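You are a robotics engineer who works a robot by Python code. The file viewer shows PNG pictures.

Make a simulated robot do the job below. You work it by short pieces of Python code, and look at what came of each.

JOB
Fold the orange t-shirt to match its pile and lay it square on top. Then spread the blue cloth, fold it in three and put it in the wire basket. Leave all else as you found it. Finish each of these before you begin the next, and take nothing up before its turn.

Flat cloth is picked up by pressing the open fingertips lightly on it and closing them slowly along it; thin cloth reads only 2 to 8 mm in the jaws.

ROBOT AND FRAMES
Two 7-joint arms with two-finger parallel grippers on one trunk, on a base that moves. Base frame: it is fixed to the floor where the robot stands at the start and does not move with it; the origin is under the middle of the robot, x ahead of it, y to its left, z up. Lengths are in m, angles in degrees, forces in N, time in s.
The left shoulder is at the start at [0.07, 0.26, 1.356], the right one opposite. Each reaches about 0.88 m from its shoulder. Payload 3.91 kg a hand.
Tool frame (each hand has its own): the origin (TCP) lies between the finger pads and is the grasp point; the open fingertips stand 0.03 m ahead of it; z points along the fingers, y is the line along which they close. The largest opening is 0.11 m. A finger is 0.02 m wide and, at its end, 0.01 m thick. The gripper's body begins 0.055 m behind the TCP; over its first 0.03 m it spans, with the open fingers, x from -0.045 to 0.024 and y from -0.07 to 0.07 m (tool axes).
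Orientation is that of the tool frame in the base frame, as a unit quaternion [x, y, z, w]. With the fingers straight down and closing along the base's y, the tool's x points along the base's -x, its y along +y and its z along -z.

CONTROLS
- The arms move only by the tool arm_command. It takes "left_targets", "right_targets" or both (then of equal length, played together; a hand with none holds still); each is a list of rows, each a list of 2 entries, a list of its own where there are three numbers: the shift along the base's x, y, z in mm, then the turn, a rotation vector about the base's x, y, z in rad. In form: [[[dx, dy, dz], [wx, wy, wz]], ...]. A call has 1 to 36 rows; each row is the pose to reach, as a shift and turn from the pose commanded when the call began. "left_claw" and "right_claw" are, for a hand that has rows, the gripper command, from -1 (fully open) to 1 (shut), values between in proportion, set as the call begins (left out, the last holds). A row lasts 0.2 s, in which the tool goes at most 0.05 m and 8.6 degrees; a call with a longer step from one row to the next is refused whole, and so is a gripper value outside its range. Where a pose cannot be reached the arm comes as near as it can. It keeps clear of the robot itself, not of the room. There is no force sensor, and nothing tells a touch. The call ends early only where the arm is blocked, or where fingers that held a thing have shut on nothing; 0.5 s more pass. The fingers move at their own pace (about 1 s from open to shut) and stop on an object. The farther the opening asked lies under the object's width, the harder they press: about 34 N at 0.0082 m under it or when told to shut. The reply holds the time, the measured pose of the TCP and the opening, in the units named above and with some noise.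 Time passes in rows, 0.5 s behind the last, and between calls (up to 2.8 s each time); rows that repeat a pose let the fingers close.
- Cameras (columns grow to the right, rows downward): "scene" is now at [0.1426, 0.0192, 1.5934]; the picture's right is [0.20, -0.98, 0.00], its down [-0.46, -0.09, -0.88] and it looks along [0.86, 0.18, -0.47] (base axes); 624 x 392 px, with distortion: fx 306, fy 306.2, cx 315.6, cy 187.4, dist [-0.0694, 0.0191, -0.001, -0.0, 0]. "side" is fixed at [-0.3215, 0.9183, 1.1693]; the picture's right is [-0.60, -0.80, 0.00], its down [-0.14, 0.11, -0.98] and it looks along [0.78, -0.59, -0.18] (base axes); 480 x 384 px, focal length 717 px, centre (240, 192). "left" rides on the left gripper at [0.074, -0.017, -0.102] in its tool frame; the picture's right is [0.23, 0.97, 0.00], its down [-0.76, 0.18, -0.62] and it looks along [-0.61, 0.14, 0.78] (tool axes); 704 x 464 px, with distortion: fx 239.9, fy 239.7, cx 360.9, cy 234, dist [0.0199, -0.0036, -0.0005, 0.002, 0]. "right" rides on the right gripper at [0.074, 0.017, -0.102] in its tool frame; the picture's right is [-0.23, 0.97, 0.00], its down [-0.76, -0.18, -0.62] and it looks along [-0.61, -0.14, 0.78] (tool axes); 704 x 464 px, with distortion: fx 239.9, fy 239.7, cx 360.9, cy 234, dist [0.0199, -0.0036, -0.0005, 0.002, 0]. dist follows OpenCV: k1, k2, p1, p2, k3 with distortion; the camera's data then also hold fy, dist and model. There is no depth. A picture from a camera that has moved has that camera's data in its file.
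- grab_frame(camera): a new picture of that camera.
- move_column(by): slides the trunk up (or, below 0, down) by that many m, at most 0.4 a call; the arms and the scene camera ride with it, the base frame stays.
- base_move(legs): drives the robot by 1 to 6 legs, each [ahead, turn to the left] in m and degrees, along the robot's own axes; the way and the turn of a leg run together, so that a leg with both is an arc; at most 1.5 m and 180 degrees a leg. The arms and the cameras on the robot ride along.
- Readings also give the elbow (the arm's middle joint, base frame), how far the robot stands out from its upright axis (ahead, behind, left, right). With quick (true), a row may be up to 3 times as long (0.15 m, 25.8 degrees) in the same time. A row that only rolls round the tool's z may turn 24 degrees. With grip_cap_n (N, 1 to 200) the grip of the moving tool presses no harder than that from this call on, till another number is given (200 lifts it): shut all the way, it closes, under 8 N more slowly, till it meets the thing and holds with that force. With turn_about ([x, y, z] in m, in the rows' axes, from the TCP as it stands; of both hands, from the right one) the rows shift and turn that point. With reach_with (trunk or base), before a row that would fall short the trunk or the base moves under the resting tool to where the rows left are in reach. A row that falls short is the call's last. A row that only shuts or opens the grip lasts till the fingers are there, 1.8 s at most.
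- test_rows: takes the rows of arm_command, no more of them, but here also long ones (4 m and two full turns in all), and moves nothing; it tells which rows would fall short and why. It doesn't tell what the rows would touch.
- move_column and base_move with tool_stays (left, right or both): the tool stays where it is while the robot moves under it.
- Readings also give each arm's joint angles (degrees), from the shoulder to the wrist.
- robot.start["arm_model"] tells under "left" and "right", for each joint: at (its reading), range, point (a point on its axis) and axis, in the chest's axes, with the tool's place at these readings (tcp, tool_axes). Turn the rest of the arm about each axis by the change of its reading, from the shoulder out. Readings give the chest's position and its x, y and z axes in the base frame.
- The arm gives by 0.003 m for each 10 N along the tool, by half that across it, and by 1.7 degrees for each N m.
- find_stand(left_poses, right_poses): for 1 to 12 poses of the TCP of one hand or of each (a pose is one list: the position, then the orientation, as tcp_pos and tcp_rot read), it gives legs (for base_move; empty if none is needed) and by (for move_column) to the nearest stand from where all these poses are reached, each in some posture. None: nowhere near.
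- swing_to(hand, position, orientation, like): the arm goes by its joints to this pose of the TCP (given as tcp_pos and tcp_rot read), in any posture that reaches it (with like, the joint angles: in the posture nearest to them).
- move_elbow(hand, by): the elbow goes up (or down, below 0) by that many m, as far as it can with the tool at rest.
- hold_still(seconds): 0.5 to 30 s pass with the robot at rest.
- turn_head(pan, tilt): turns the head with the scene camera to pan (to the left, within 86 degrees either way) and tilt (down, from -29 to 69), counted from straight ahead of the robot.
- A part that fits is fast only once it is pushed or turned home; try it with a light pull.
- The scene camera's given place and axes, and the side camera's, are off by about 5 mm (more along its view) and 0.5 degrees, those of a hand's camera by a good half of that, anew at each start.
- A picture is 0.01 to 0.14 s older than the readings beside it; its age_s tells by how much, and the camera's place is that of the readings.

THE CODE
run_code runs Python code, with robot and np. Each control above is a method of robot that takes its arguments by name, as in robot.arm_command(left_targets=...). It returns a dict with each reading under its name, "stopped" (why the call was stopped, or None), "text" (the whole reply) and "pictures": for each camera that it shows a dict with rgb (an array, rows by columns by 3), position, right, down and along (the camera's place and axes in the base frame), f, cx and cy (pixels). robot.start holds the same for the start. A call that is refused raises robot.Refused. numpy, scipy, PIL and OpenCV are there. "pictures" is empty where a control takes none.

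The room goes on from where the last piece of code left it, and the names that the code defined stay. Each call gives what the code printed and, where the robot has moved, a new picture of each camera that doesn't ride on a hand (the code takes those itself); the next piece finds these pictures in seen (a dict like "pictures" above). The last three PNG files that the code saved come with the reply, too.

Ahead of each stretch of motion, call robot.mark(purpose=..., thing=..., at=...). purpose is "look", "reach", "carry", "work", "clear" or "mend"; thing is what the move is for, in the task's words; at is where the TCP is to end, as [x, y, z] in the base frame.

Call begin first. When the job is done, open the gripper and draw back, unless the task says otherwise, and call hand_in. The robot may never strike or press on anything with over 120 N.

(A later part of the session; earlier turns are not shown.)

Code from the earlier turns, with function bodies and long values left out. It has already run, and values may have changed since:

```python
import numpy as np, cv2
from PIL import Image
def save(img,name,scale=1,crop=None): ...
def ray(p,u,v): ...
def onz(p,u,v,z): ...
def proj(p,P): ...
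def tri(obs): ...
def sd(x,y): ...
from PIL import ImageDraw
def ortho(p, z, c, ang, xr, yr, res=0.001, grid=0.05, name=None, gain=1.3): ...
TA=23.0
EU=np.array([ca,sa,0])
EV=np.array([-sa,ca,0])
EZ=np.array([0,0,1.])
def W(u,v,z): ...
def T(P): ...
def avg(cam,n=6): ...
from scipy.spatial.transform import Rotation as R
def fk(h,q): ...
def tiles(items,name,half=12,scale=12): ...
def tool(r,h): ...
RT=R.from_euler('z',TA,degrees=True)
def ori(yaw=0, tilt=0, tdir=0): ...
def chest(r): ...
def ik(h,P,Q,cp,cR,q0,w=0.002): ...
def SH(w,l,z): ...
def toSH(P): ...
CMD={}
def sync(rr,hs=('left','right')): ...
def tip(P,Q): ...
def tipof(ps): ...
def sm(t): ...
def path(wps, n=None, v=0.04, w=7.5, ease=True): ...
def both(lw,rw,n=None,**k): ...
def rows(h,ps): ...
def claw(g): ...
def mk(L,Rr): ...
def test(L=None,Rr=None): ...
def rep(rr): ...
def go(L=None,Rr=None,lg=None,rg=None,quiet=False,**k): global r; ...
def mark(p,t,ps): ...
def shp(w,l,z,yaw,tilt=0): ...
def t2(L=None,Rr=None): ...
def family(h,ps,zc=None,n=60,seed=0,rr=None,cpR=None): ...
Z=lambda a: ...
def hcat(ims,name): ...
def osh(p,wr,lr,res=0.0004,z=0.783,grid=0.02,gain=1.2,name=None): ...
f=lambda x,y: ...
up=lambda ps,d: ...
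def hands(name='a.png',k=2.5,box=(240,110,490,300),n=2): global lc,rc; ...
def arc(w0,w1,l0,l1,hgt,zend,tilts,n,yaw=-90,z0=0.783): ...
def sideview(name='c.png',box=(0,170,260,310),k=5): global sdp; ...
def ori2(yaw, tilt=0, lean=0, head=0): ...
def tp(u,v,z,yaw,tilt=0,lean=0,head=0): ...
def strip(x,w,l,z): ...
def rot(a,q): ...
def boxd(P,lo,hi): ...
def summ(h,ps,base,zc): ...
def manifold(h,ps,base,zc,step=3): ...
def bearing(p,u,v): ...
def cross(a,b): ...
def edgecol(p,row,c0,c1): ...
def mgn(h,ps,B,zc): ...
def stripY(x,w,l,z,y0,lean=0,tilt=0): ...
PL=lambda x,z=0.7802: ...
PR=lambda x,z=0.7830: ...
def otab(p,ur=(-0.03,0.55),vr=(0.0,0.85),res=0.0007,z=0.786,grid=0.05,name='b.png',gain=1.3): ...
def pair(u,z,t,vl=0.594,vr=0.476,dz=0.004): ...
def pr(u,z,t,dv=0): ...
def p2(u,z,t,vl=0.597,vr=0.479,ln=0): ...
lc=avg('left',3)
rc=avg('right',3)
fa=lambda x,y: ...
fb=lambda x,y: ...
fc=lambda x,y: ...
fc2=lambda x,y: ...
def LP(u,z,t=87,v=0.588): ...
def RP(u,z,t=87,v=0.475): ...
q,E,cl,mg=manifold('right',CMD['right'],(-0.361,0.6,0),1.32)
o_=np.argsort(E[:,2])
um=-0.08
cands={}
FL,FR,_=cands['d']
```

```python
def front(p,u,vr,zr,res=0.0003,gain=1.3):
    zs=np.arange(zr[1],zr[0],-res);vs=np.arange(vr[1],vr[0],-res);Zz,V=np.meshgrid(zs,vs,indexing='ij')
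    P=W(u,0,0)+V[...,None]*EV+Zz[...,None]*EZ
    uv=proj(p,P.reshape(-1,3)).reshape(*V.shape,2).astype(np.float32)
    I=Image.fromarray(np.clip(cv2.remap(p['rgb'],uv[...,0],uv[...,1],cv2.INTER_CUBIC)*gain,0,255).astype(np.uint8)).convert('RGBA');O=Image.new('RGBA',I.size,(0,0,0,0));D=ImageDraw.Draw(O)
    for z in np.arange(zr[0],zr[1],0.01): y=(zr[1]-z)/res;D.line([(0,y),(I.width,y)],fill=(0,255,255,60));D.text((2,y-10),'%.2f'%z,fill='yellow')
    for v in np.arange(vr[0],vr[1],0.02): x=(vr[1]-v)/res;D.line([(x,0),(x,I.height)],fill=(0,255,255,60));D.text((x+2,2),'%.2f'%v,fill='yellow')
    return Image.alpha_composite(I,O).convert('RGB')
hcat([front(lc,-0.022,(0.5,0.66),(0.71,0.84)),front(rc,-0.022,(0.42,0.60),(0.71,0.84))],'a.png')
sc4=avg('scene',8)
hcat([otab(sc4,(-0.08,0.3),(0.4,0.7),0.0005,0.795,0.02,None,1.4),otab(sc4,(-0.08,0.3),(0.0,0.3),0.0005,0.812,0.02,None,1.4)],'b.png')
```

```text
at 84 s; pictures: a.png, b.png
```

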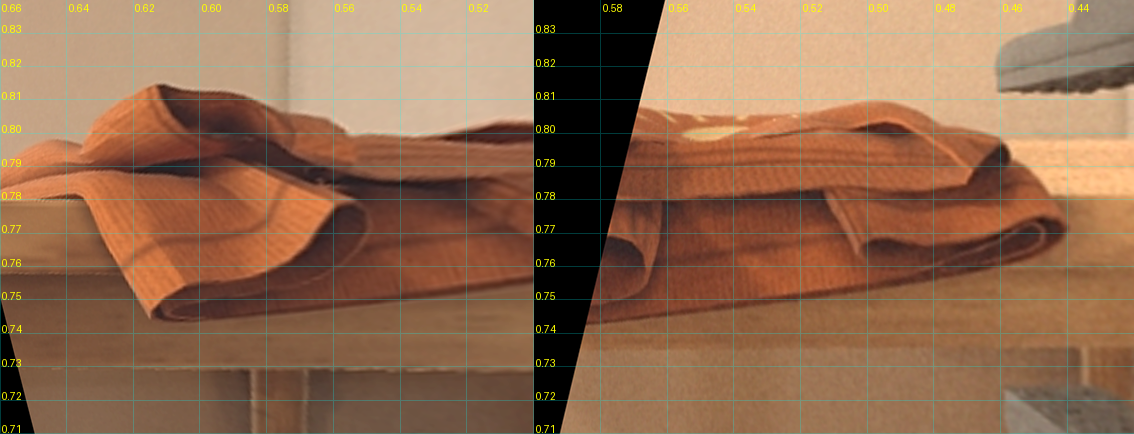

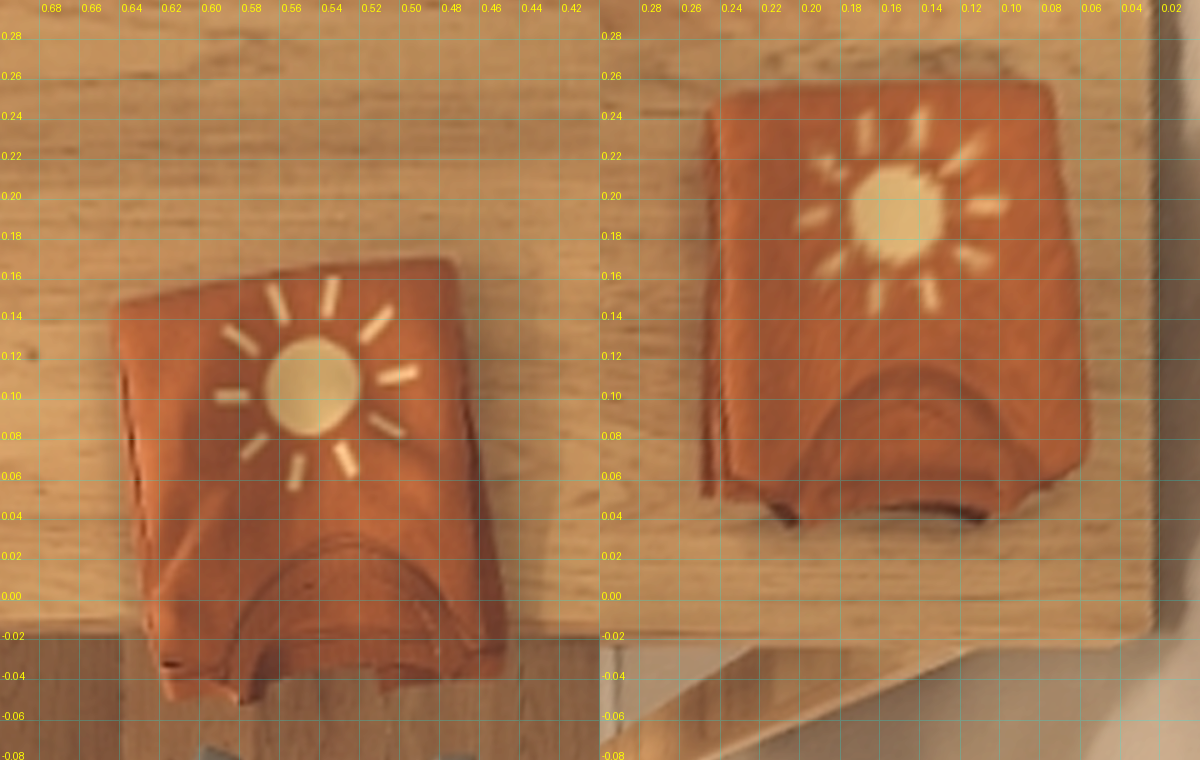

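```python
FL,FR=both([CMD['left'],LP(-0.035,0.777),LP(0.005,0.777)],[CMD['right'],RP(-0.04,0.779),RP(-0.003,0.779)],n=5)
o=t2(FL,FR)
if 'every row' in o['text']:
    go(FL,FR)
    hands(k=2,box=(220,80,540,330))
```

```text
every row is in reach
left tipT [0.004  0.5876 0.7777] err mm [-1.  -0.3  0.5] deg 0.4 grip 0.0902 q [-6.2, 6.3, -72.1, 71.5, 55.4, 16.3, -70.1] elbT [-0.32  0.87  0.94]
right tipT [-0.0042  0.4747  0.7794] err mm [-1.2 -0.3  0.3] deg 0.2 grip 0.0597 q [-12.3, 12.3, -65.4, 77.6, 66.1, 15.5, 113.2] elbT [-0.36  0.28  0.95]
t 85.1 chest z 1.32 stopped None
at 85 s; pictures: scene, side, a.png
```

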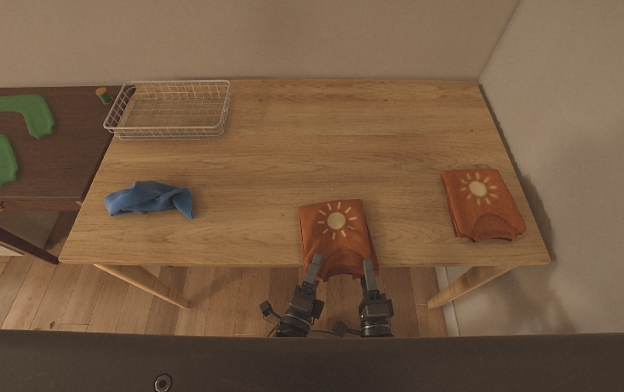

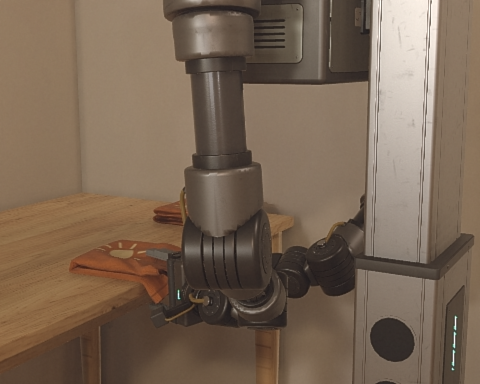

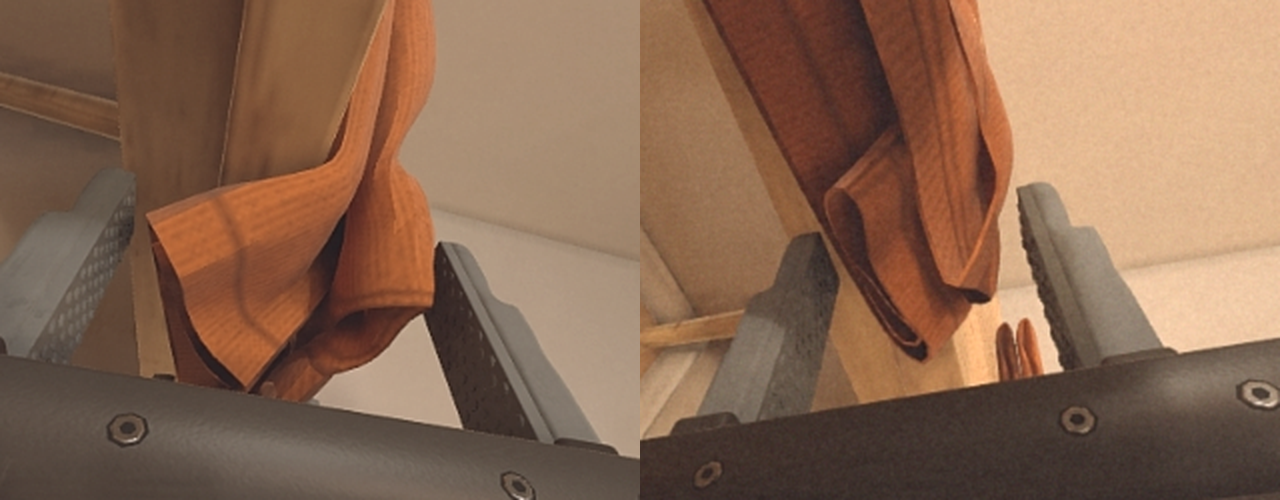

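```python
mark('reach','orange t-shirt',RP(-0.003,0.786))
go([LP(0.003,0.778),LP(-0.003,0.780),LP(-0.0065,0.781)],None,lg=0.058,quiet=True)
go([LP(-0.0065,0.784),LP(-0.0065,0.786)]+[LP(-0.0065,0.786)]*4,[RP(-0.003,0.782),RP(-0.003,0.785)]+[RP(-0.003,0.785)]*4,lg=0,rg=0,grip_cap_n=15)
hands(k=3,box=(260,90,470,300))
sc=avg('scene');otab(sc,(-0.08,0.3),(0.4,0.7),0.0005,0.795,0.02,'b.png',1.4)
```

```text
left tipT [-0.008   0.5877  0.7863] err mm [-1.4 -0.2  0.2] deg 0.3 grip 0.0296 q [-7.4, 7.3, -73.1, 74.8, 56.1, 15.6, -72.1] elbT [-0.33  0.88  0.94]
right tipT [-0.0045  0.475   0.7856] err mm [-1.5  0.   0.5] deg 0.2 grip 0.0275 q [-12.5, 13.0, -65.8, 79.8, 66.0, 14.6, 112.0] elbT [-0.36  0.28  0.95]
t 88.0 chest z 1.32 stopped None
at 89 s; pictures: scene, side, a.png, b.png
```

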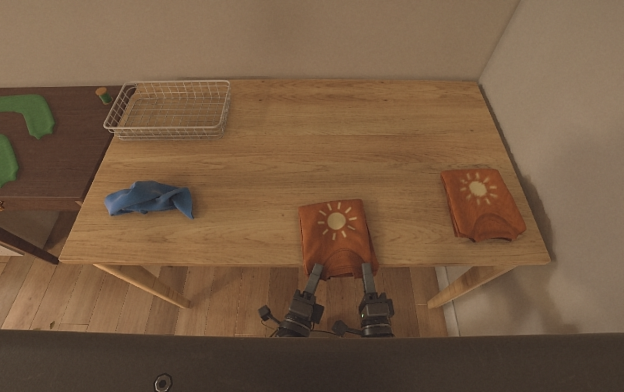

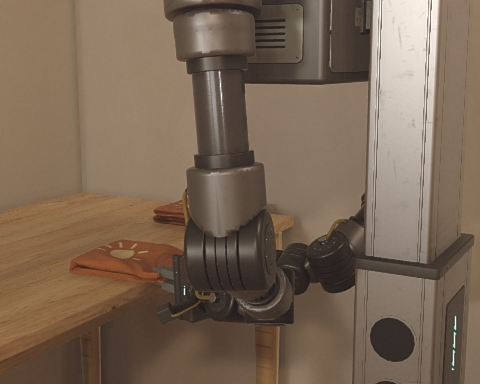

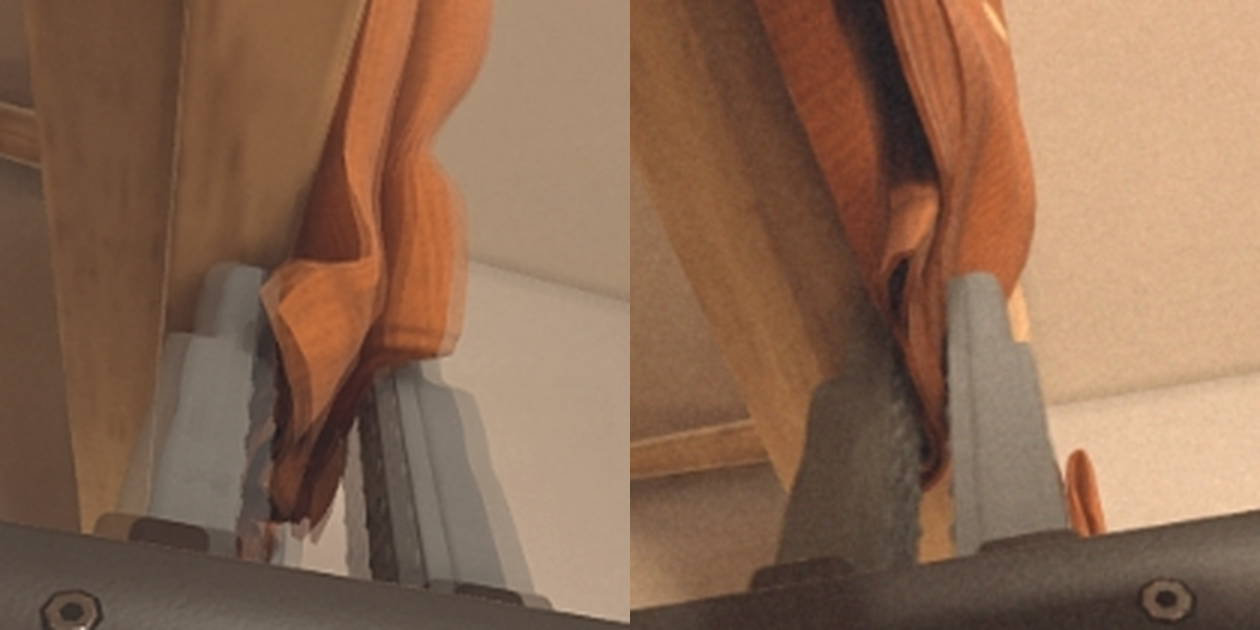

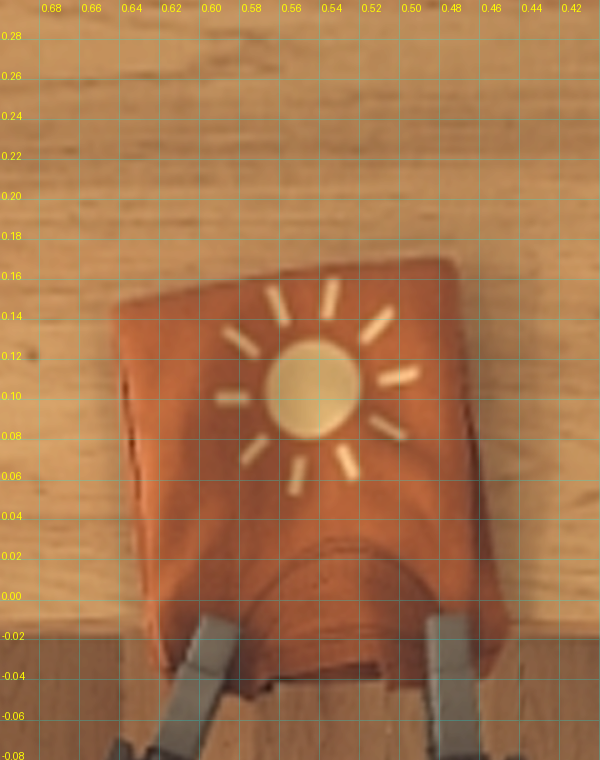

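```python
hands(k=3,box=(260,90,470,300),n=1)
hands(k=3,box=(260,90,470,300),n=2)
GL,GR=CMD['left'],CMD['right']
PC=np.array([0.058,0.546]);PT=np.array([0.150,0.155]);DA=-3.0
def place(ps,du=0,dv=0,dz=0,dt=0,da=None):
    da=DA if da is None else da
    t=T(tipof(ps));a=np.radians(da);M=np.array([[np.cos(a),-np.sin(a)],[np.sin(a),np.cos(a)]]);q=PT+M@(t[:2]-PC)
    return tip(W(q[0]+du,q[1]+dv,t[2]+dz),Z(da)*R.from_rotvec(EV*np.radians(dt))*ps[1])
print(T(tipof(place(GL))),T(tipof(place(GR))),(RT.inv()*place(GR,dt=30)[1]).apply([0,0,1]))
lay=[(0.165,0.235,35),(0.11,0.17,30),(0.05,0.10,20),(0,0.045,10),(-0.06,0.05,10)]
for B in[(-0.36,0.60,-35),(-0.36,0.60,-45),(-0.33,0.59,-40),(-0.30,0.58,-45),(-0.36,0.60,-55)]:
  for zc in(1.32,1.40):
    print(B,zc,'R',[mgn('right',place(GR,du,0,dz,dt),B,zc) for du,dz,dt in lay],'L',[mgn('left',place(GL,du,0,dz,dt),B,zc) for du,dz,dt in lay])
```

```text
[0.08778651 0.20031811 0.786     ] [0.08536775 0.0872898  0.785     ] [ 0.83913181  0.02587517 -0.54331232]
(-0.36, 0.6, -35) 1.32 R [(33, 16, 0.06), (38, 11, 0.04), (44, 13, 0.04), (48, 18, 0.07), (52, 23, 0.04)] L [(28, 25, 0.47), (22, 26, 0.45), (-1, 16, 0.48), (-1, -1, 0), (-1, -1, 0)]
(-0.36, 0.6, -35) 1.4 R [(33, 16, 0.08), (38, 11, 0.07), (43, 18, 0.09), (38, 13, 0.16), (48, 18, 0.11)] L [(28, 27, 0.46), (19, 22, 0.46), (-1, 8, 0.5), (-1, -1, 0), (-1, -1, 0)]
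(-0.36, 0.6, -45) 1.32 R [(21, 17, 0.13), (30, 13, 0.08), (38, 18, 0.08), (39, 23, 0.11), (47, 23, 0.08)] L [(30, 19, 0.43), (28, 21, 0.4), (7, 23, 0.4), (-1, 14, 0.44), (-1, 10, 0.45)]
(-0.36, 0.6, -45) 1.4 R [(8, 14, 0.17), (26, 13, 0.13), (31, 18, 0.14), (-1, -1, 0), (39, 23, 0.16)] L [(40, 40, 0.43), (30, 35, 0.41), (4, 21, 0.43), (-1, -1, 0), (-1, -1, 0)]
(-0.33, 0.59, -40) 1.32 R [(30, 16, 0.05), (37, 11, 0.03), (43, 18, 0.03), (47, 23, 0.06), (51, 24, 0.04)] L [(28, 18, 0.44), (26, 25, 0.4), (-1, 20, 0.44), (-1, 6, 0.47), (-1, -1, 0)]
(-0.33, 0.59, -40) 1.4 R [(31, 16, 0.08), (38, 10, 0.06), (42, 21, 0.08), (39, 18, 0.15), (47, 23, 0.11)] L [(35, 33, 0.43), (23, 29, 0.41), (-1, 15, 0.45), (-1, -1, 0), (-1, -1, 0)]
(-0.3, 0.58, -45) 1.32 R [(28, 16, 0.05), (34, 11, 0.03), (43, 18, 0.03), (46, 28, 0.06), (51, 28, 0.04)] L [(15, 12, 0.4), (16, 13, 0.36), (-1, 12, 0.47), (-1, 10, 0.44), (-1, -1, 0)]
(-0.3, 0.58, -45) 1.4 R [(28, 15, 0.07), (35, 13, 0.06), (40, 23, 0.07), (38, 23, 0.14), (47, 28, 0.11)] L [(29, 17, 0.39), (11, 27, 0.38), (-1, 19, 0.42), (-1, -1, 0), (-1, -1, 0)]
(-0.36, 0.6, -55) 1.32 R [(-1, -1, 0), (14, 13, 0.15), (24, 18, 0.14), (25, 23, 0.18), (38, 28, 0.12)] L [(22, 14, 0.41), (20, 10, 0.36), (10, 14, 0.46), (0, 10, 0.42), (-1, 5, 0.42)]
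(-0.36, 0.6, -55) 1.4 R [(-1, -1, 0), (-1, -1, 0), (-1, -1, 0), (-1, -1, 0), (-1, -1, 0)] L [(34, 20, 0.39), (19, 31, 0.37), (14, 26, 0.38), (-1, 18, 0.43), (-1, 10, 0.44)]
at 89 s; pictures: a.png
```

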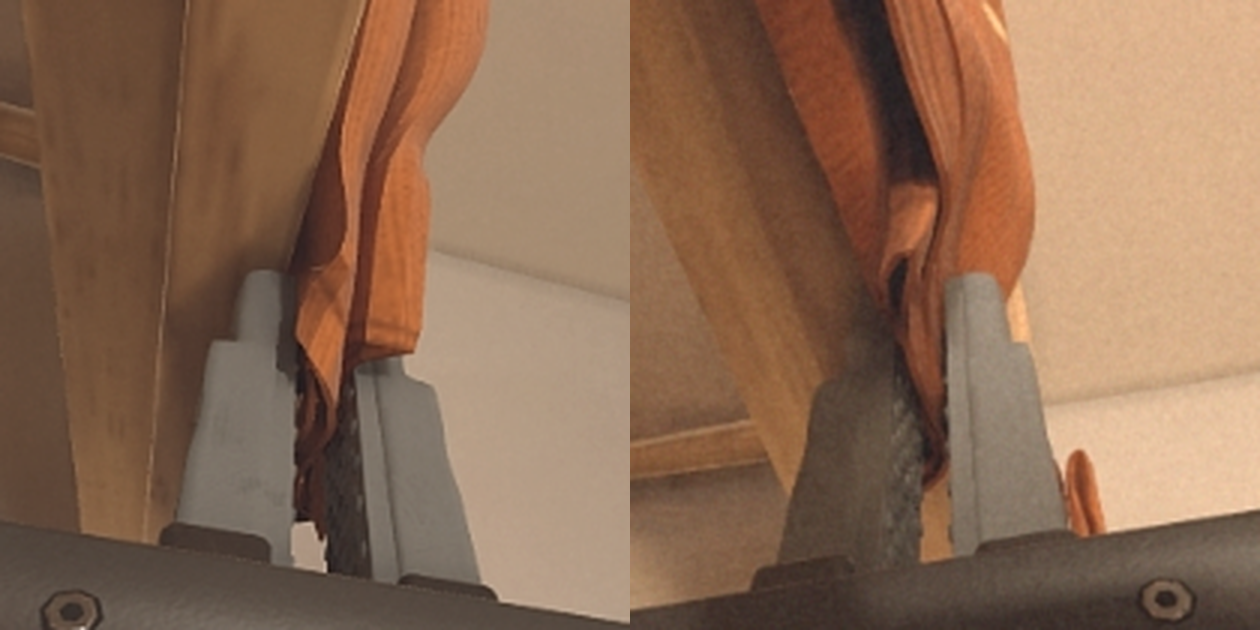

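```python
lay=[(0.165,0.235,35),(0.11,0.17,32),(0.05,0.10,27),(0,0.045,20),(-0.05,0.06,20)]
for B in[(-0.36,0.60,-50),(-0.36,0.56,-45),(-0.40,0.55,-42)]:
  for zc in(1.26,1.32):
    print(B,zc,'R',[mgn('right',place(GR,du,0,dz,dt),B,zc) for du,dz,dt in lay],'L',[mgn('left',place(GL,du,0,dz,dt),B,zc) for du,dz,dt in lay])
def mv(ps,du=0,dv=0,dz=0,dt=0): return tip(tipof(ps)+du*EU+dv*EV+dz*EZ,R.from_rotvec(EV*np.radians(dt))*ps[1])
w=[(0.0,0.03,5),(0.03,0.11,20),(0.10,0.19,32),(0.16,0.245,37)]
FL,FR=both([GL]+[mv(GL,du,0,dz,dt) for du,dz,dt in w],[GR]+[mv(GR,du,0,dz,dt) for du,dz,dt in w],n=14)
o=t2(FL,FR)
if 'every row' in o['text']:
    mark('carry','orange t-shirt',place(GR,0,0,0.045,20))
    go([GL]+FL,[GR]+FR,grip_cap_n=25)
    hands(k=1.3,box=(50,0,570,330))
    sideview(box=(0,50,260,300),k=4)
    sc=avg('scene');save(np.clip(sc['rgb']*1.4,0,255).astype(np.uint8),'b.png',5,(250,100,450,260))
```

```text
(-0.36, 0.6, -50) 1.26 R [(11, 12, 0.16), (24, 16, 0.1), (33, 11, 0.07), (38, 18, 0.07), (43, 18, 0.05)] L [(6, 15, 0.43), (17, 8, 0.39), (15, 15, 0.36), (5, 11, 0.47), (0, 5, 0.46)]
(-0.36, 0.6, -50) 1.32 R [(4, 9, 0.18), (23, 15, 0.12), (31, 15, 0.1), (36, 23, 0.11), (43, 23, 0.07)] L [(26, 16, 0.43), (24, 11, 0.38), (9, 21, 0.37), (3, 20, 0.41), (-1, 11, 0.45)]
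(-0.36, 0.56, -45) 1.26 R [(21, 21, 0.07), (28, 16, 0.03), (35, 8, 0.01), (42, 18, 0.01), (44, 18, -0.01)] L [(5, 14, 0.42), (17, 9, 0.37), (14, 15, 0.34), (2, 10, 0.46), (-1, 3, 0.45)]
(-0.36, 0.56, -45) 1.32 R [(21, 19, 0.08), (28, 16, 0.05), (36, 13, 0.04), (41, 23, 0.04), (45, 23, 0.01)] L [(26, 16, 0.42), (24, 12, 0.38), (9, 21, 0.35), (4, 17, 0.43), (-1, 10, 0.44)]
(-0.4, 0.55, -42) 1.26 R [(19, 19, 0.09), (27, 18, 0.04), (34, 11, 0.01), (40, 18, 0.01), (44, 18, -0.01)] L [(24, 19, 0.43), (25, 14, 0.4), (21, 22, 0.37), (6, 16, 0.47), (2, 9, 0.46)]
(-0.4, 0.55, -42) 1.32 R [(18, 17, 0.1), (27, 16, 0.05), (34, 13, 0.04), (38, 23, 0.04), (44, 23, 0.01)] L [(35, 23, 0.44), (34, 30, 0.4), (17, 30, 0.37), (11, 23, 0.39), (1, 15, 0.45)]
left hand would fall short: row 11, 12, 13, 14 (row 11: the arm would meet the robot's body; short by 0.016 m and 1.0 degrees; another posture of the arm reaches the last pose; with reach_with the robot looks for a place from which the rows are in reach)
right hand would fall short: row 10, 11, 12, 13, 14 (row 10: the arm would meet the robot's body; short by 0.017 m and 2.0 degrees; another posture of the arm reaches the last pose; with reach_with the robot looks for a place from which the rows are in reach)
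at 89 s; pictures: scene, side
```

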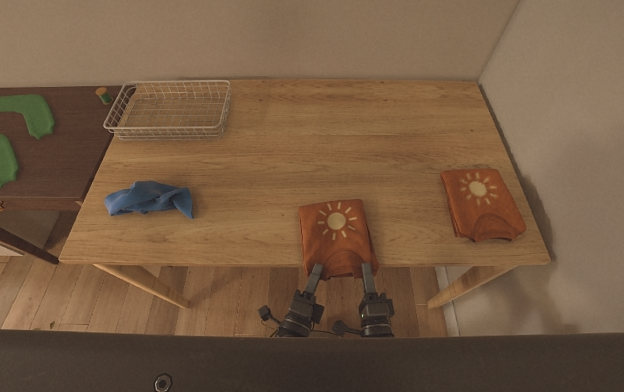

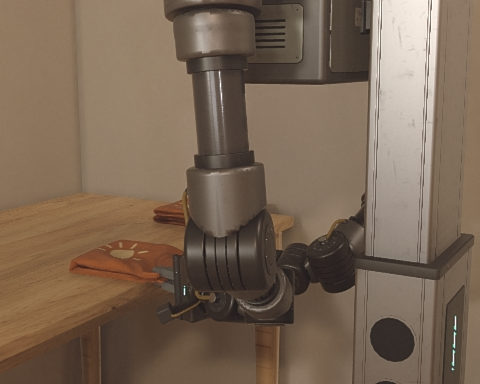

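```python
o=t2(FL,None);o=t2(None,FR)
for nm,w in {'lev':[(0.0,0.03,3),(0.04,0.11,10),(0.11,0.19,15),(0.17,0.245,20)],'fwd':[(0.01,0.03,5),(0.06,0.11,20),(0.14,0.19,32),(0.21,0.245,37)],'levfwd':[(0.01,0.03,3),(0.06,0.11,10),(0.14,0.19,18),(0.21,0.245,22)]}.items():
    FL,FR=both([GL]+[mv(GL,du,0,dz,dt) for du,dz,dt in w],[GR]+[mv(GR,du,0,dz,dt) for du,dz,dt in w],n=14)
    print(nm);o=t2(FL,FR);cands[nm]=(FL,FR)
```

```text
left hand would fall short: row 11, 12, 13, 14 (row 11: the arm would meet the robot's body; short by 0.016 m and 1.0 degrees; another posture of the arm reaches the last pose; with reach_with the robot looks for a place from which the rows are in reach)
right hand would fall short: row 10, 11, 12, 13, 14 (row 10: the arm would meet the robot's body; short by 0.017 m and 2.0 degrees; another posture of the arm reaches the last pose; with reach_with the robot looks for a place from which the rows are in reach)
lev
every row is in reach
fwd
right hand would fall short: row 10, 11, 12, 13, 14 (row 10: the arm would meet the robot's body; short by 0.009 m and 1.0 degrees; another posture of the arm reaches the last pose; with reach_with the robot looks for a place from which the rows are in reach)
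levfwd
every row is in reach
at 89 s; pictures: scene, side
```

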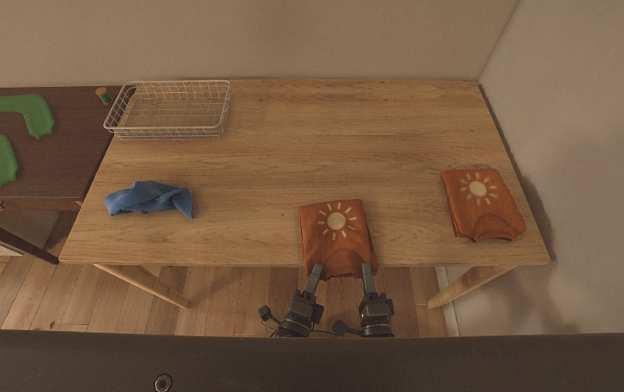

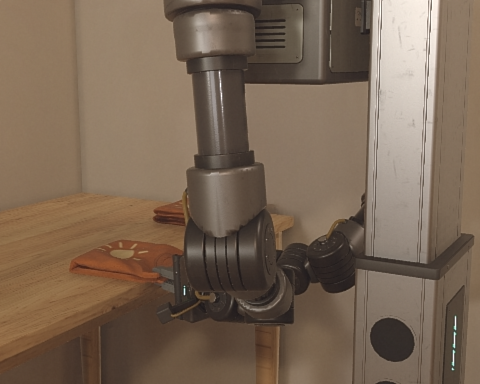

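```python
FL,FR=cands['lev']
mark('carry','orange t-shirt',place(GR,0,0,0.045,20))
go([GL]+FL,[GR]+FR,grip_cap_n=25)
hands(k=1.3,box=(50,0,570,330))
sideview(box=(0,50,260,300),k=4)
sc=avg('scene');save(np.clip(sc['rgb']*1.4,0,255).astype(np.uint8),'b.png',5,(250,100,450,260))
```

```text
left tipT [0.1617 0.5882 1.0321] err mm [-1.8  0.3  1. ] deg 0.3 grip 0.0078 q [15.2, 3.3, -58.8, 121.9, 55.1, -57.7, -102.7] elbT [-0.18  0.85  0.96]
right tipT [0.1655 0.4755 1.031 ] err mm [-1.5  0.4  0.9] deg 0.2 grip 0.0078 q [6.0, -2.2, -42.1, 130.2, 68.8, -54.2, 46.3] elbT [-0.23  0.37  0.95]
t 93.2 chest z 1.32 stopped None
at 95 s; pictures: scene, side, a.png, c.png, b.png
```

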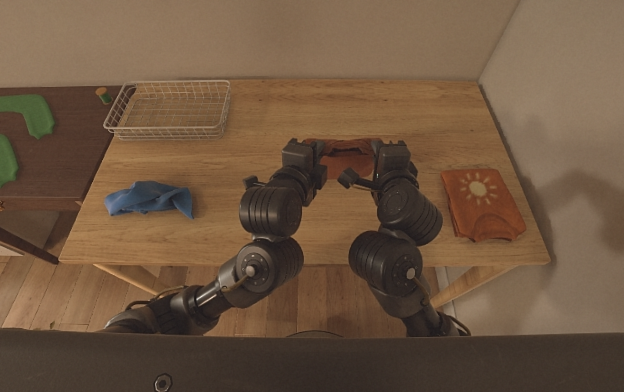

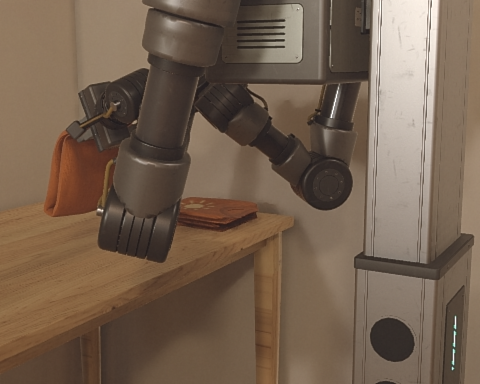

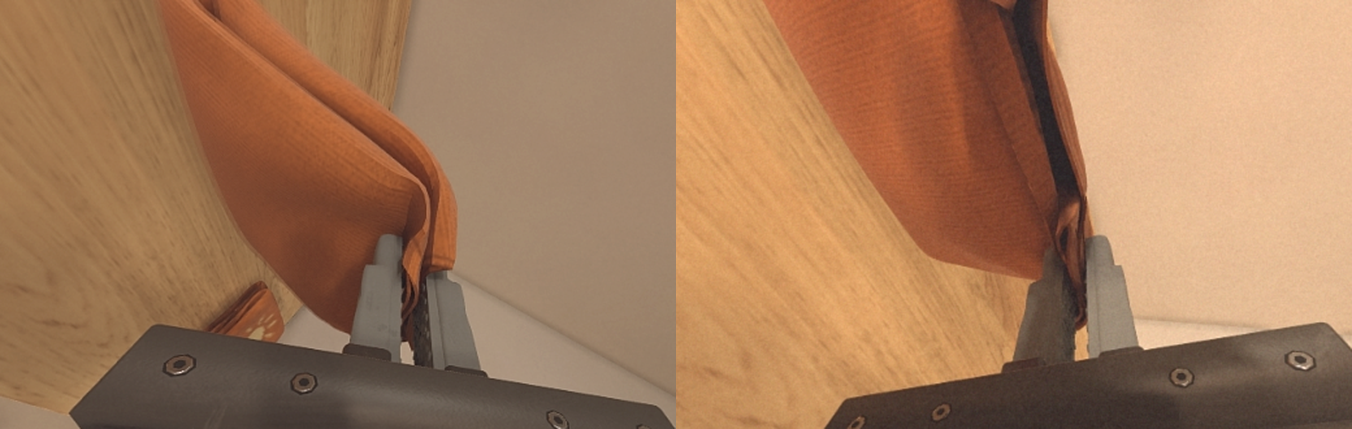

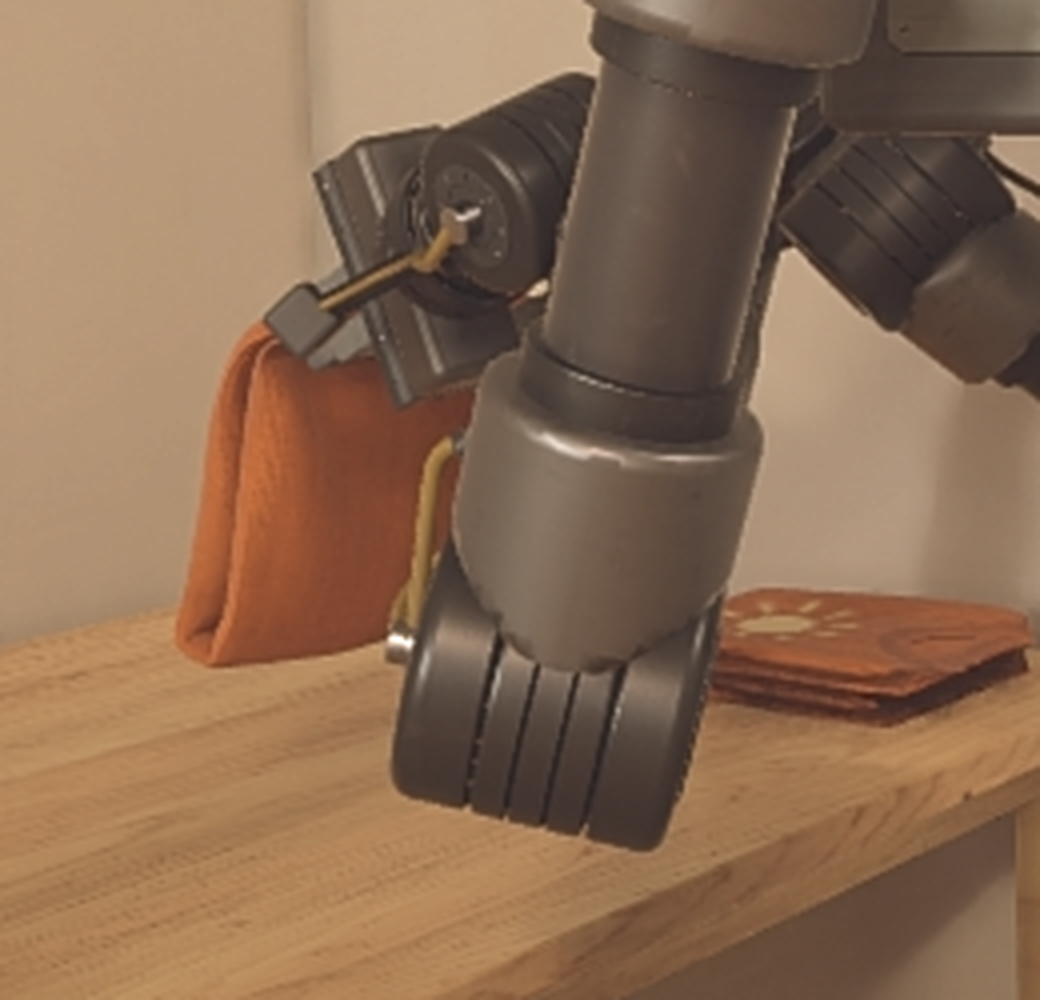

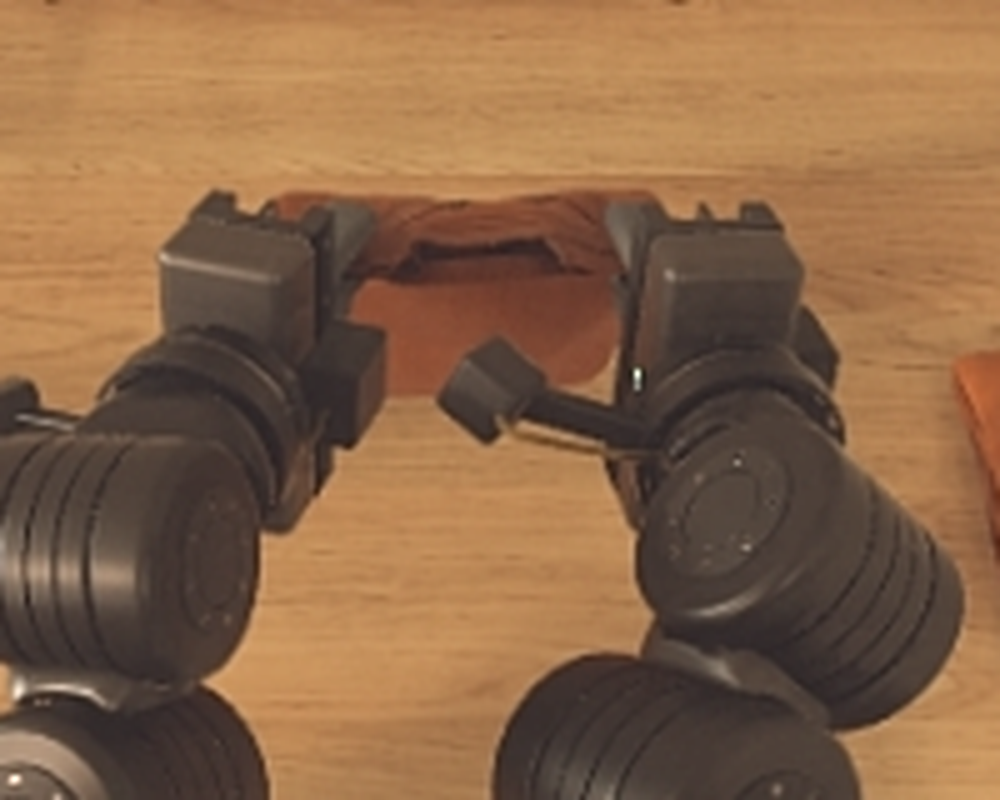

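```python
r=robot.base_move(legs=[[0,-49]]);sync(r);rep(r)
x,y,h=r['robot x, y, heading']; print(T([x,y,0]),h-TA)
def grip2(du,dz,dt,dv=0,da=None): return place(GL,du,dv,dz,dt,da),place(GR,du,dv,dz,dt,da)
# rigid two-hand path: interpolate the pair as one body
def rigid(wps,n,ease=True):
    # wps: list of (left,right) poses
    mid=[tip((tipof(a)+tipof(b))/2,b[1]) for a,b in wps];M=path(mid,n,ease=ease)
    a,b=wps[-1];c=(tipof(a)+tipof(b))/2;ql=b[1].inv()*a[1];dl=b[1].inv().apply(tipof(a)-c)
    return [tip(tipof(m)+m[1].apply(dl),m[1]*ql) for m in M],[tip(tipof(m)-m[1].apply(dl),m[1]) for m in M]
top=grip2(0.13,0.225,20)
FL,FR=rigid([(CMD['left'],CMD['right']),top],12)
DL,DR=rigid([top,grip2(0.125,0.185,20),grip2(0.08,0.135,20),grip2(0.03,0.08,18),grip2(0,0.048,15)],12)
o=t2(FL+DL+[grip2(-0.055,0.055,15)[0]],FR+DR+[grip2(-0.055,0.055,15)[1]])
```

```text
left tipT [-0.0304  0.1904  1.0313] err mm [0. 0. 0.] deg 0.0 grip 0.0078 q [15.2, 3.2, -58.8, 121.7, 54.9, -57.6, -102.4] elbT [-0.05  0.62  0.96]
right tipT [-0.1138  0.1151  1.0304] err mm [0. 0. 0.] deg 0.0 grip 0.0075 q [5.9, -2.6, -42.0, 130.0, 69.1, -53.6, 46.0] elbT [-0.45  0.35  0.95]
t 97.7 chest z 1.32 stopped None
[-0.36410924  0.59692115  0.        ] -49.9
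left hand would fall short: row 22, 24, 25 (row 22: the arm would meet the robot's body; short by 0.019 m and 1.0 degrees; another posture of the arm reaches the last pose; with reach_with the robot looks for a place from which the rows are in reach)
at 98 s; pictures: scene, side
```

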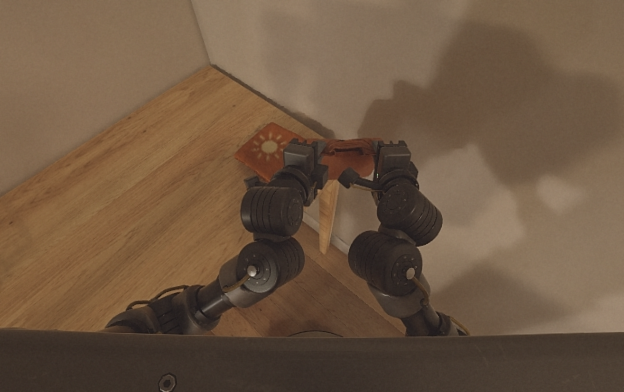

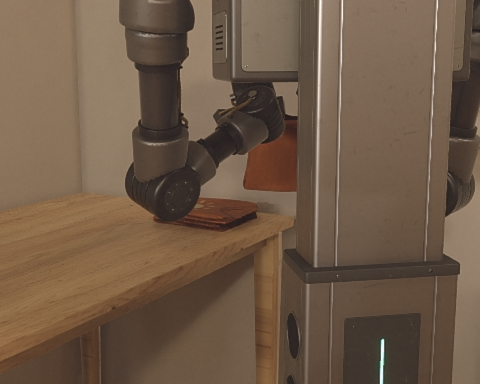

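```python
def layplan(d0,d1,d2,back=(-0.05,0.06)):
    top=grip2(0.135,0.225,d0)
    FL,FR=rigid([(CMD['left'],CMD['right']),top],12)
    DL,DR=rigid([top,grip2(0.128,0.185,d0),grip2(0.082,0.135,d1),grip2(0.03,0.08,d2),grip2(0,0.048,d2)],12)
    b=grip2(back[0],back[1],d2)
    return FL,FR,DL,DR,b
for d in[(25,28,28),(28,33,35),(30,38,42),(20,25,22)]:
    FL,FR,DL,DR,b=layplan(*d);print(d,end=' ');o=t2(FL+DL+[b[0]],FR+DR+[b[1]])
```

```text
(25, 28, 28) left hand would fall short: row 25 (row 25: the arm would meet the robot's body; short by 0.043 m and 0.0 degrees; another posture of the arm reaches the last pose; with reach_with the robot looks for a place from which the rows are in reach)
(28, 33, 35) left hand would fall short: row 25 (row 25: the arm would meet the robot's body; short by 0.034 m and 0.0 degrees; another posture of the arm reaches the last pose; with reach_with the robot looks for a place from which the rows are in reach)
(30, 38, 42) left hand would fall short: row 25 (row 25: the arm would meet the robot's body; short by 0.009 m and 0.0 degrees; another posture of the arm reaches the last pose; with reach_with the robot looks for a place from which the rows are in reach)
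(20, 25, 22) left hand would fall short: row 23, 25 (row 23: the arm would meet the robot's body; short by 0.008 m and 0.0 degrees; another posture of the arm reaches the last pose; with reach_with the robot looks for a place from which the rows are in reach)
at 98 s; pictures: scene, side
```

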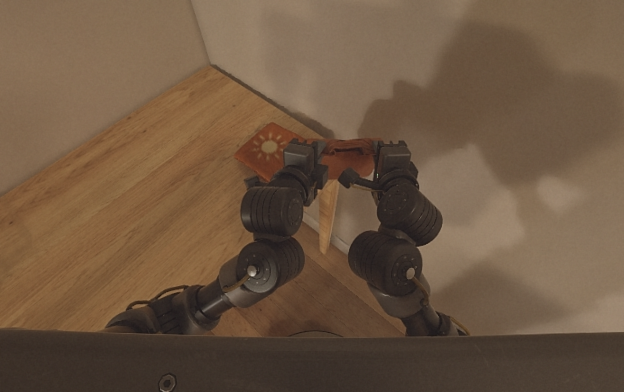

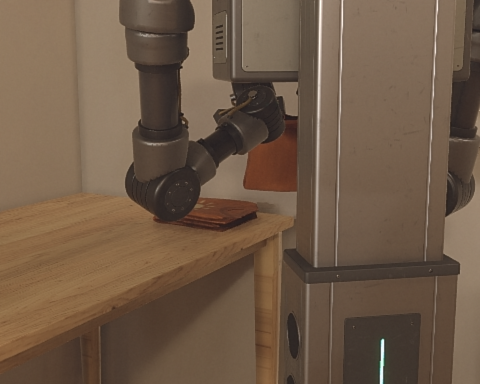

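```python
FL,FR,DL,DR,b=layplan(25,28,28)
def back(ps,d,dz=0): return (ps[0]-ps[1].apply([0,0,d])+dz*EZ,ps[1])
o=t2(FL+DL+[back(DL[-1],0.05)],FR+DR+[back(DR[-1],0.05)])
if 'every row' in o['text']:
    go(FL,FR)
    hands(k=1.3,box=(50,0,570,330))
    sideview(box=(80,60,300,260),k=5)
    sc=avg('scene');save(np.clip(sc['rgb']*1.4,0,255).astype(np.uint8),'b.png',5,(170,70,370,230))
```

```text
left hand would fall short: row 25 (row 25: the arm would meet the robot's body; short by 0.03 m and 0.0 degrees; another posture of the arm reaches the last pose; with reach_with the robot looks for a place from which the rows are in reach)
at 98 s; pictures: scene, side
```

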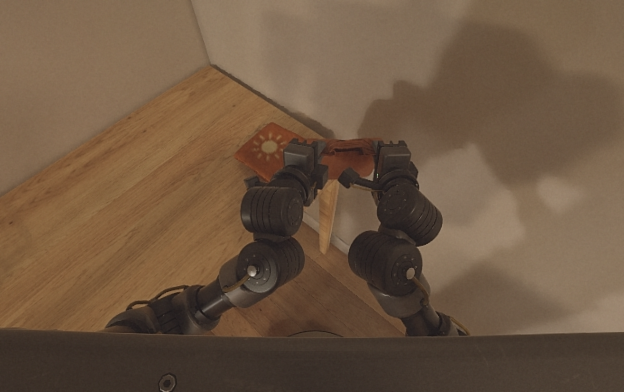

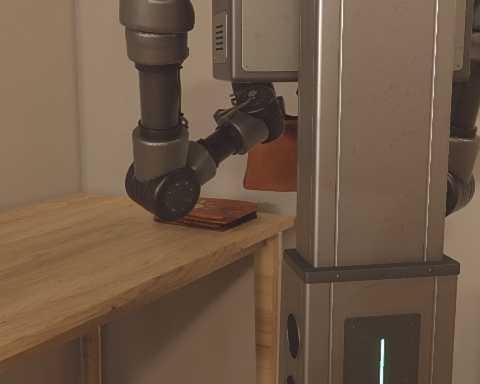

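```python
def out(ps,du,dz,dyaw,dt=0): return tip(tipof(ps)+du*EU+dz*EZ,Z(dyaw)*R.from_rotvec(EV*np.radians(dt))*ps[1])
for dyaw,dt in[(-15,0),(-25,0),(-15,10),(-25,10)]:
    BL=path([DL[-1],out(DL[-1],-0.055,0.012,dyaw,dt)],5);BR=path([DR[-1],out(DR[-1],-0.055,0.012,0,0)],5)
    print(dyaw,dt,end=' ');o=t2(FL+DL+BL,FR+DR+BR)
```

```text
-15 0 every row is in reach
-25 0 every row is in reach
-15 10 every row is in reach
-25 10 every row is in reach
at 98 s; pictures: scene, side
```

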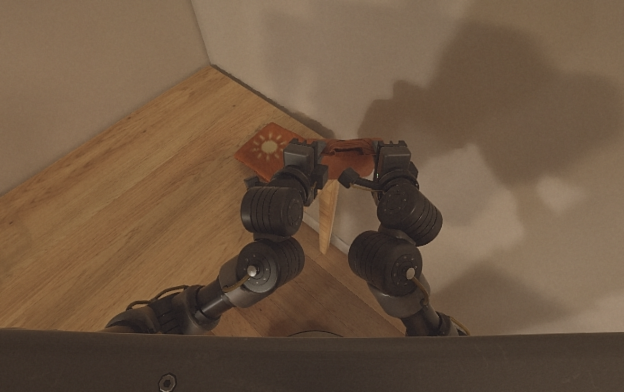

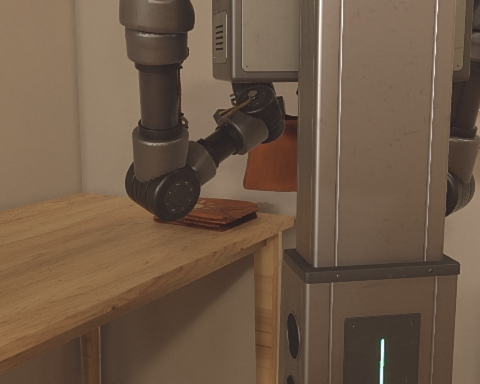

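```python
mark('carry','orange t-shirt',DR[-1])
go(FL,FR)
hands(k=1.3,box=(50,0,570,330))
sideview(box=(80,60,300,260),k=5)
sc=avg('scene');save(np.clip(sc['rgb']*1.4,0,255).astype(np.uint8),'b.png',5,(170,70,370,230))
```

```text
left tipT [0.2223 0.2004 1.0116] err mm [-0.4  0.   0.7] deg 0.2 grip 0.0078 q [27.8, -10.8, -29.6, 89.9, 74.2, -43.6, -109.5] elbT [-0.06  0.51  1.01]
right tipT [0.2199 0.0876 1.01  ] err mm [-0.5  0.4 -0. ] deg 0.4 grip 0.0075 q [53.3, -9.6, -22.5, 43.4, -36.4, -26.3, 108.0] elbT [-0.26  0.18  1.12]
t 101.5 chest z 1.32 stopped None
at 103 s; pictures: scene, side, a.png, c.png, b.png
```

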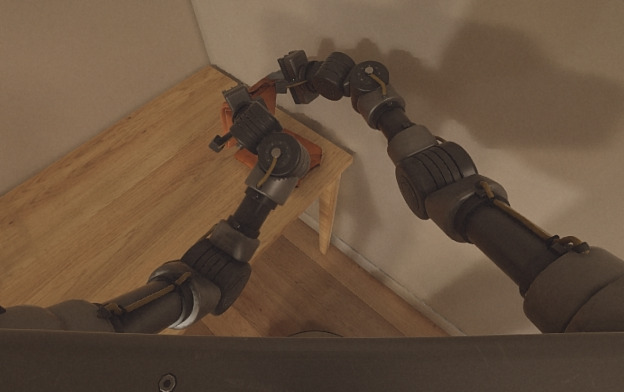

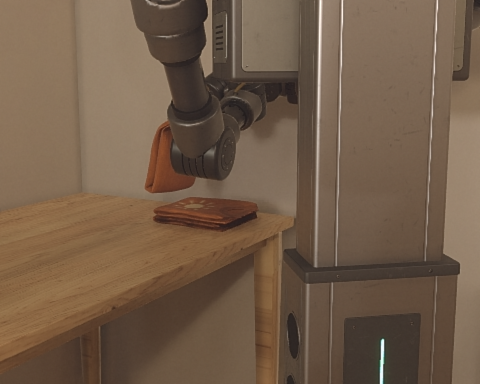

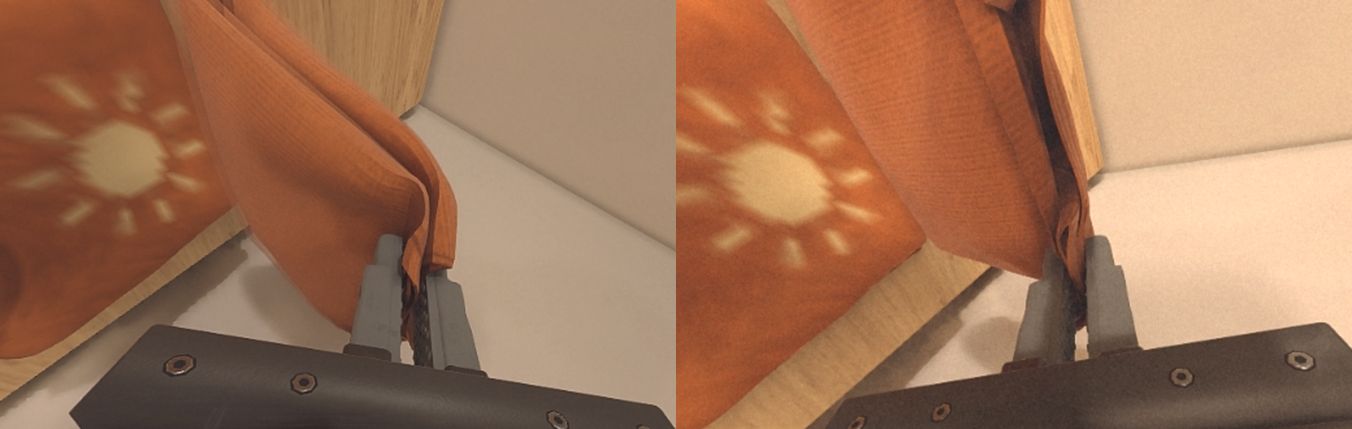

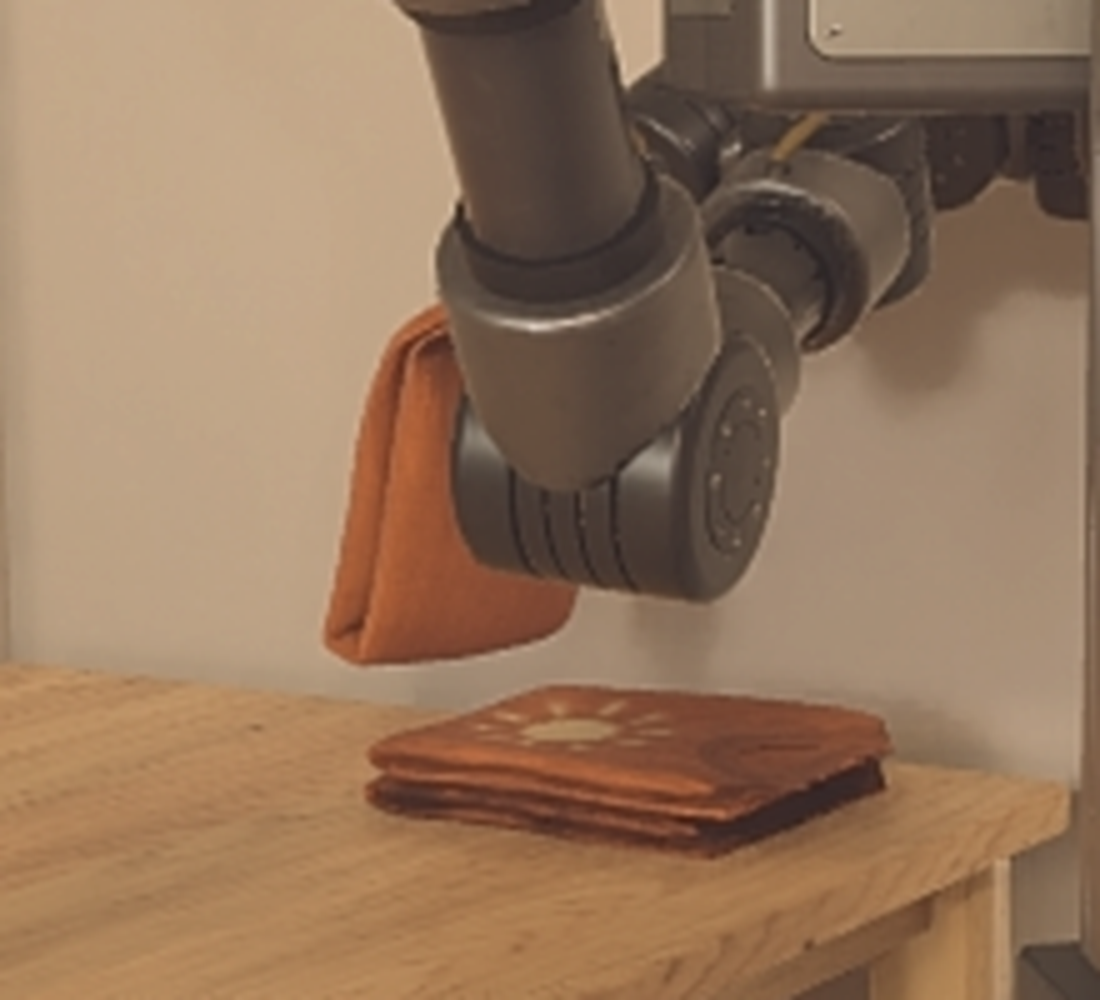

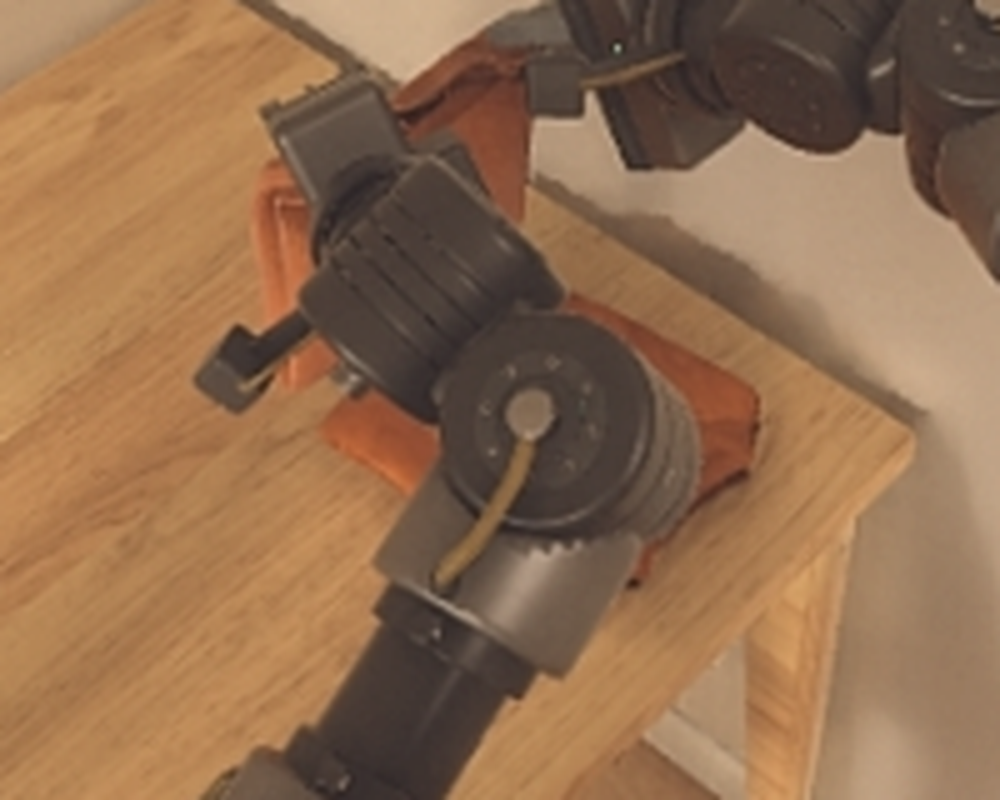

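```python
go(DL,DR)
hands(k=1.3,box=(150,0,670,330))
sideview(box=(120,150,300,260),k=7)
sc=avg('scene');otab(sc,(-0.03,0.32),(0.0,0.35),0.0005,0.826,0.02,'b.png',1.4)
```

```text
left tipT [0.0878 0.2004 0.8347] err mm [-0.1  0.1  0.5] deg 0.4 grip 0.0078 q [23.1, -7.4, -64.9, 64.2, 77.8, -45.1, -64.5] elbT [-0.08  0.54  0.98]
right tipT [0.0855 0.0877 0.8336] err mm [0.1 0.4 0.6] deg 0.2 grip 0.0078 q [32.6, 1.8, -23.8, 54.4, -36.4, -18.2, 101.4] elbT [-0.37  0.2   1.02]
t 105.4 chest z 1.3199 stopped None
at 107 s; pictures: scene, side, a.png, c.png, b.png
```

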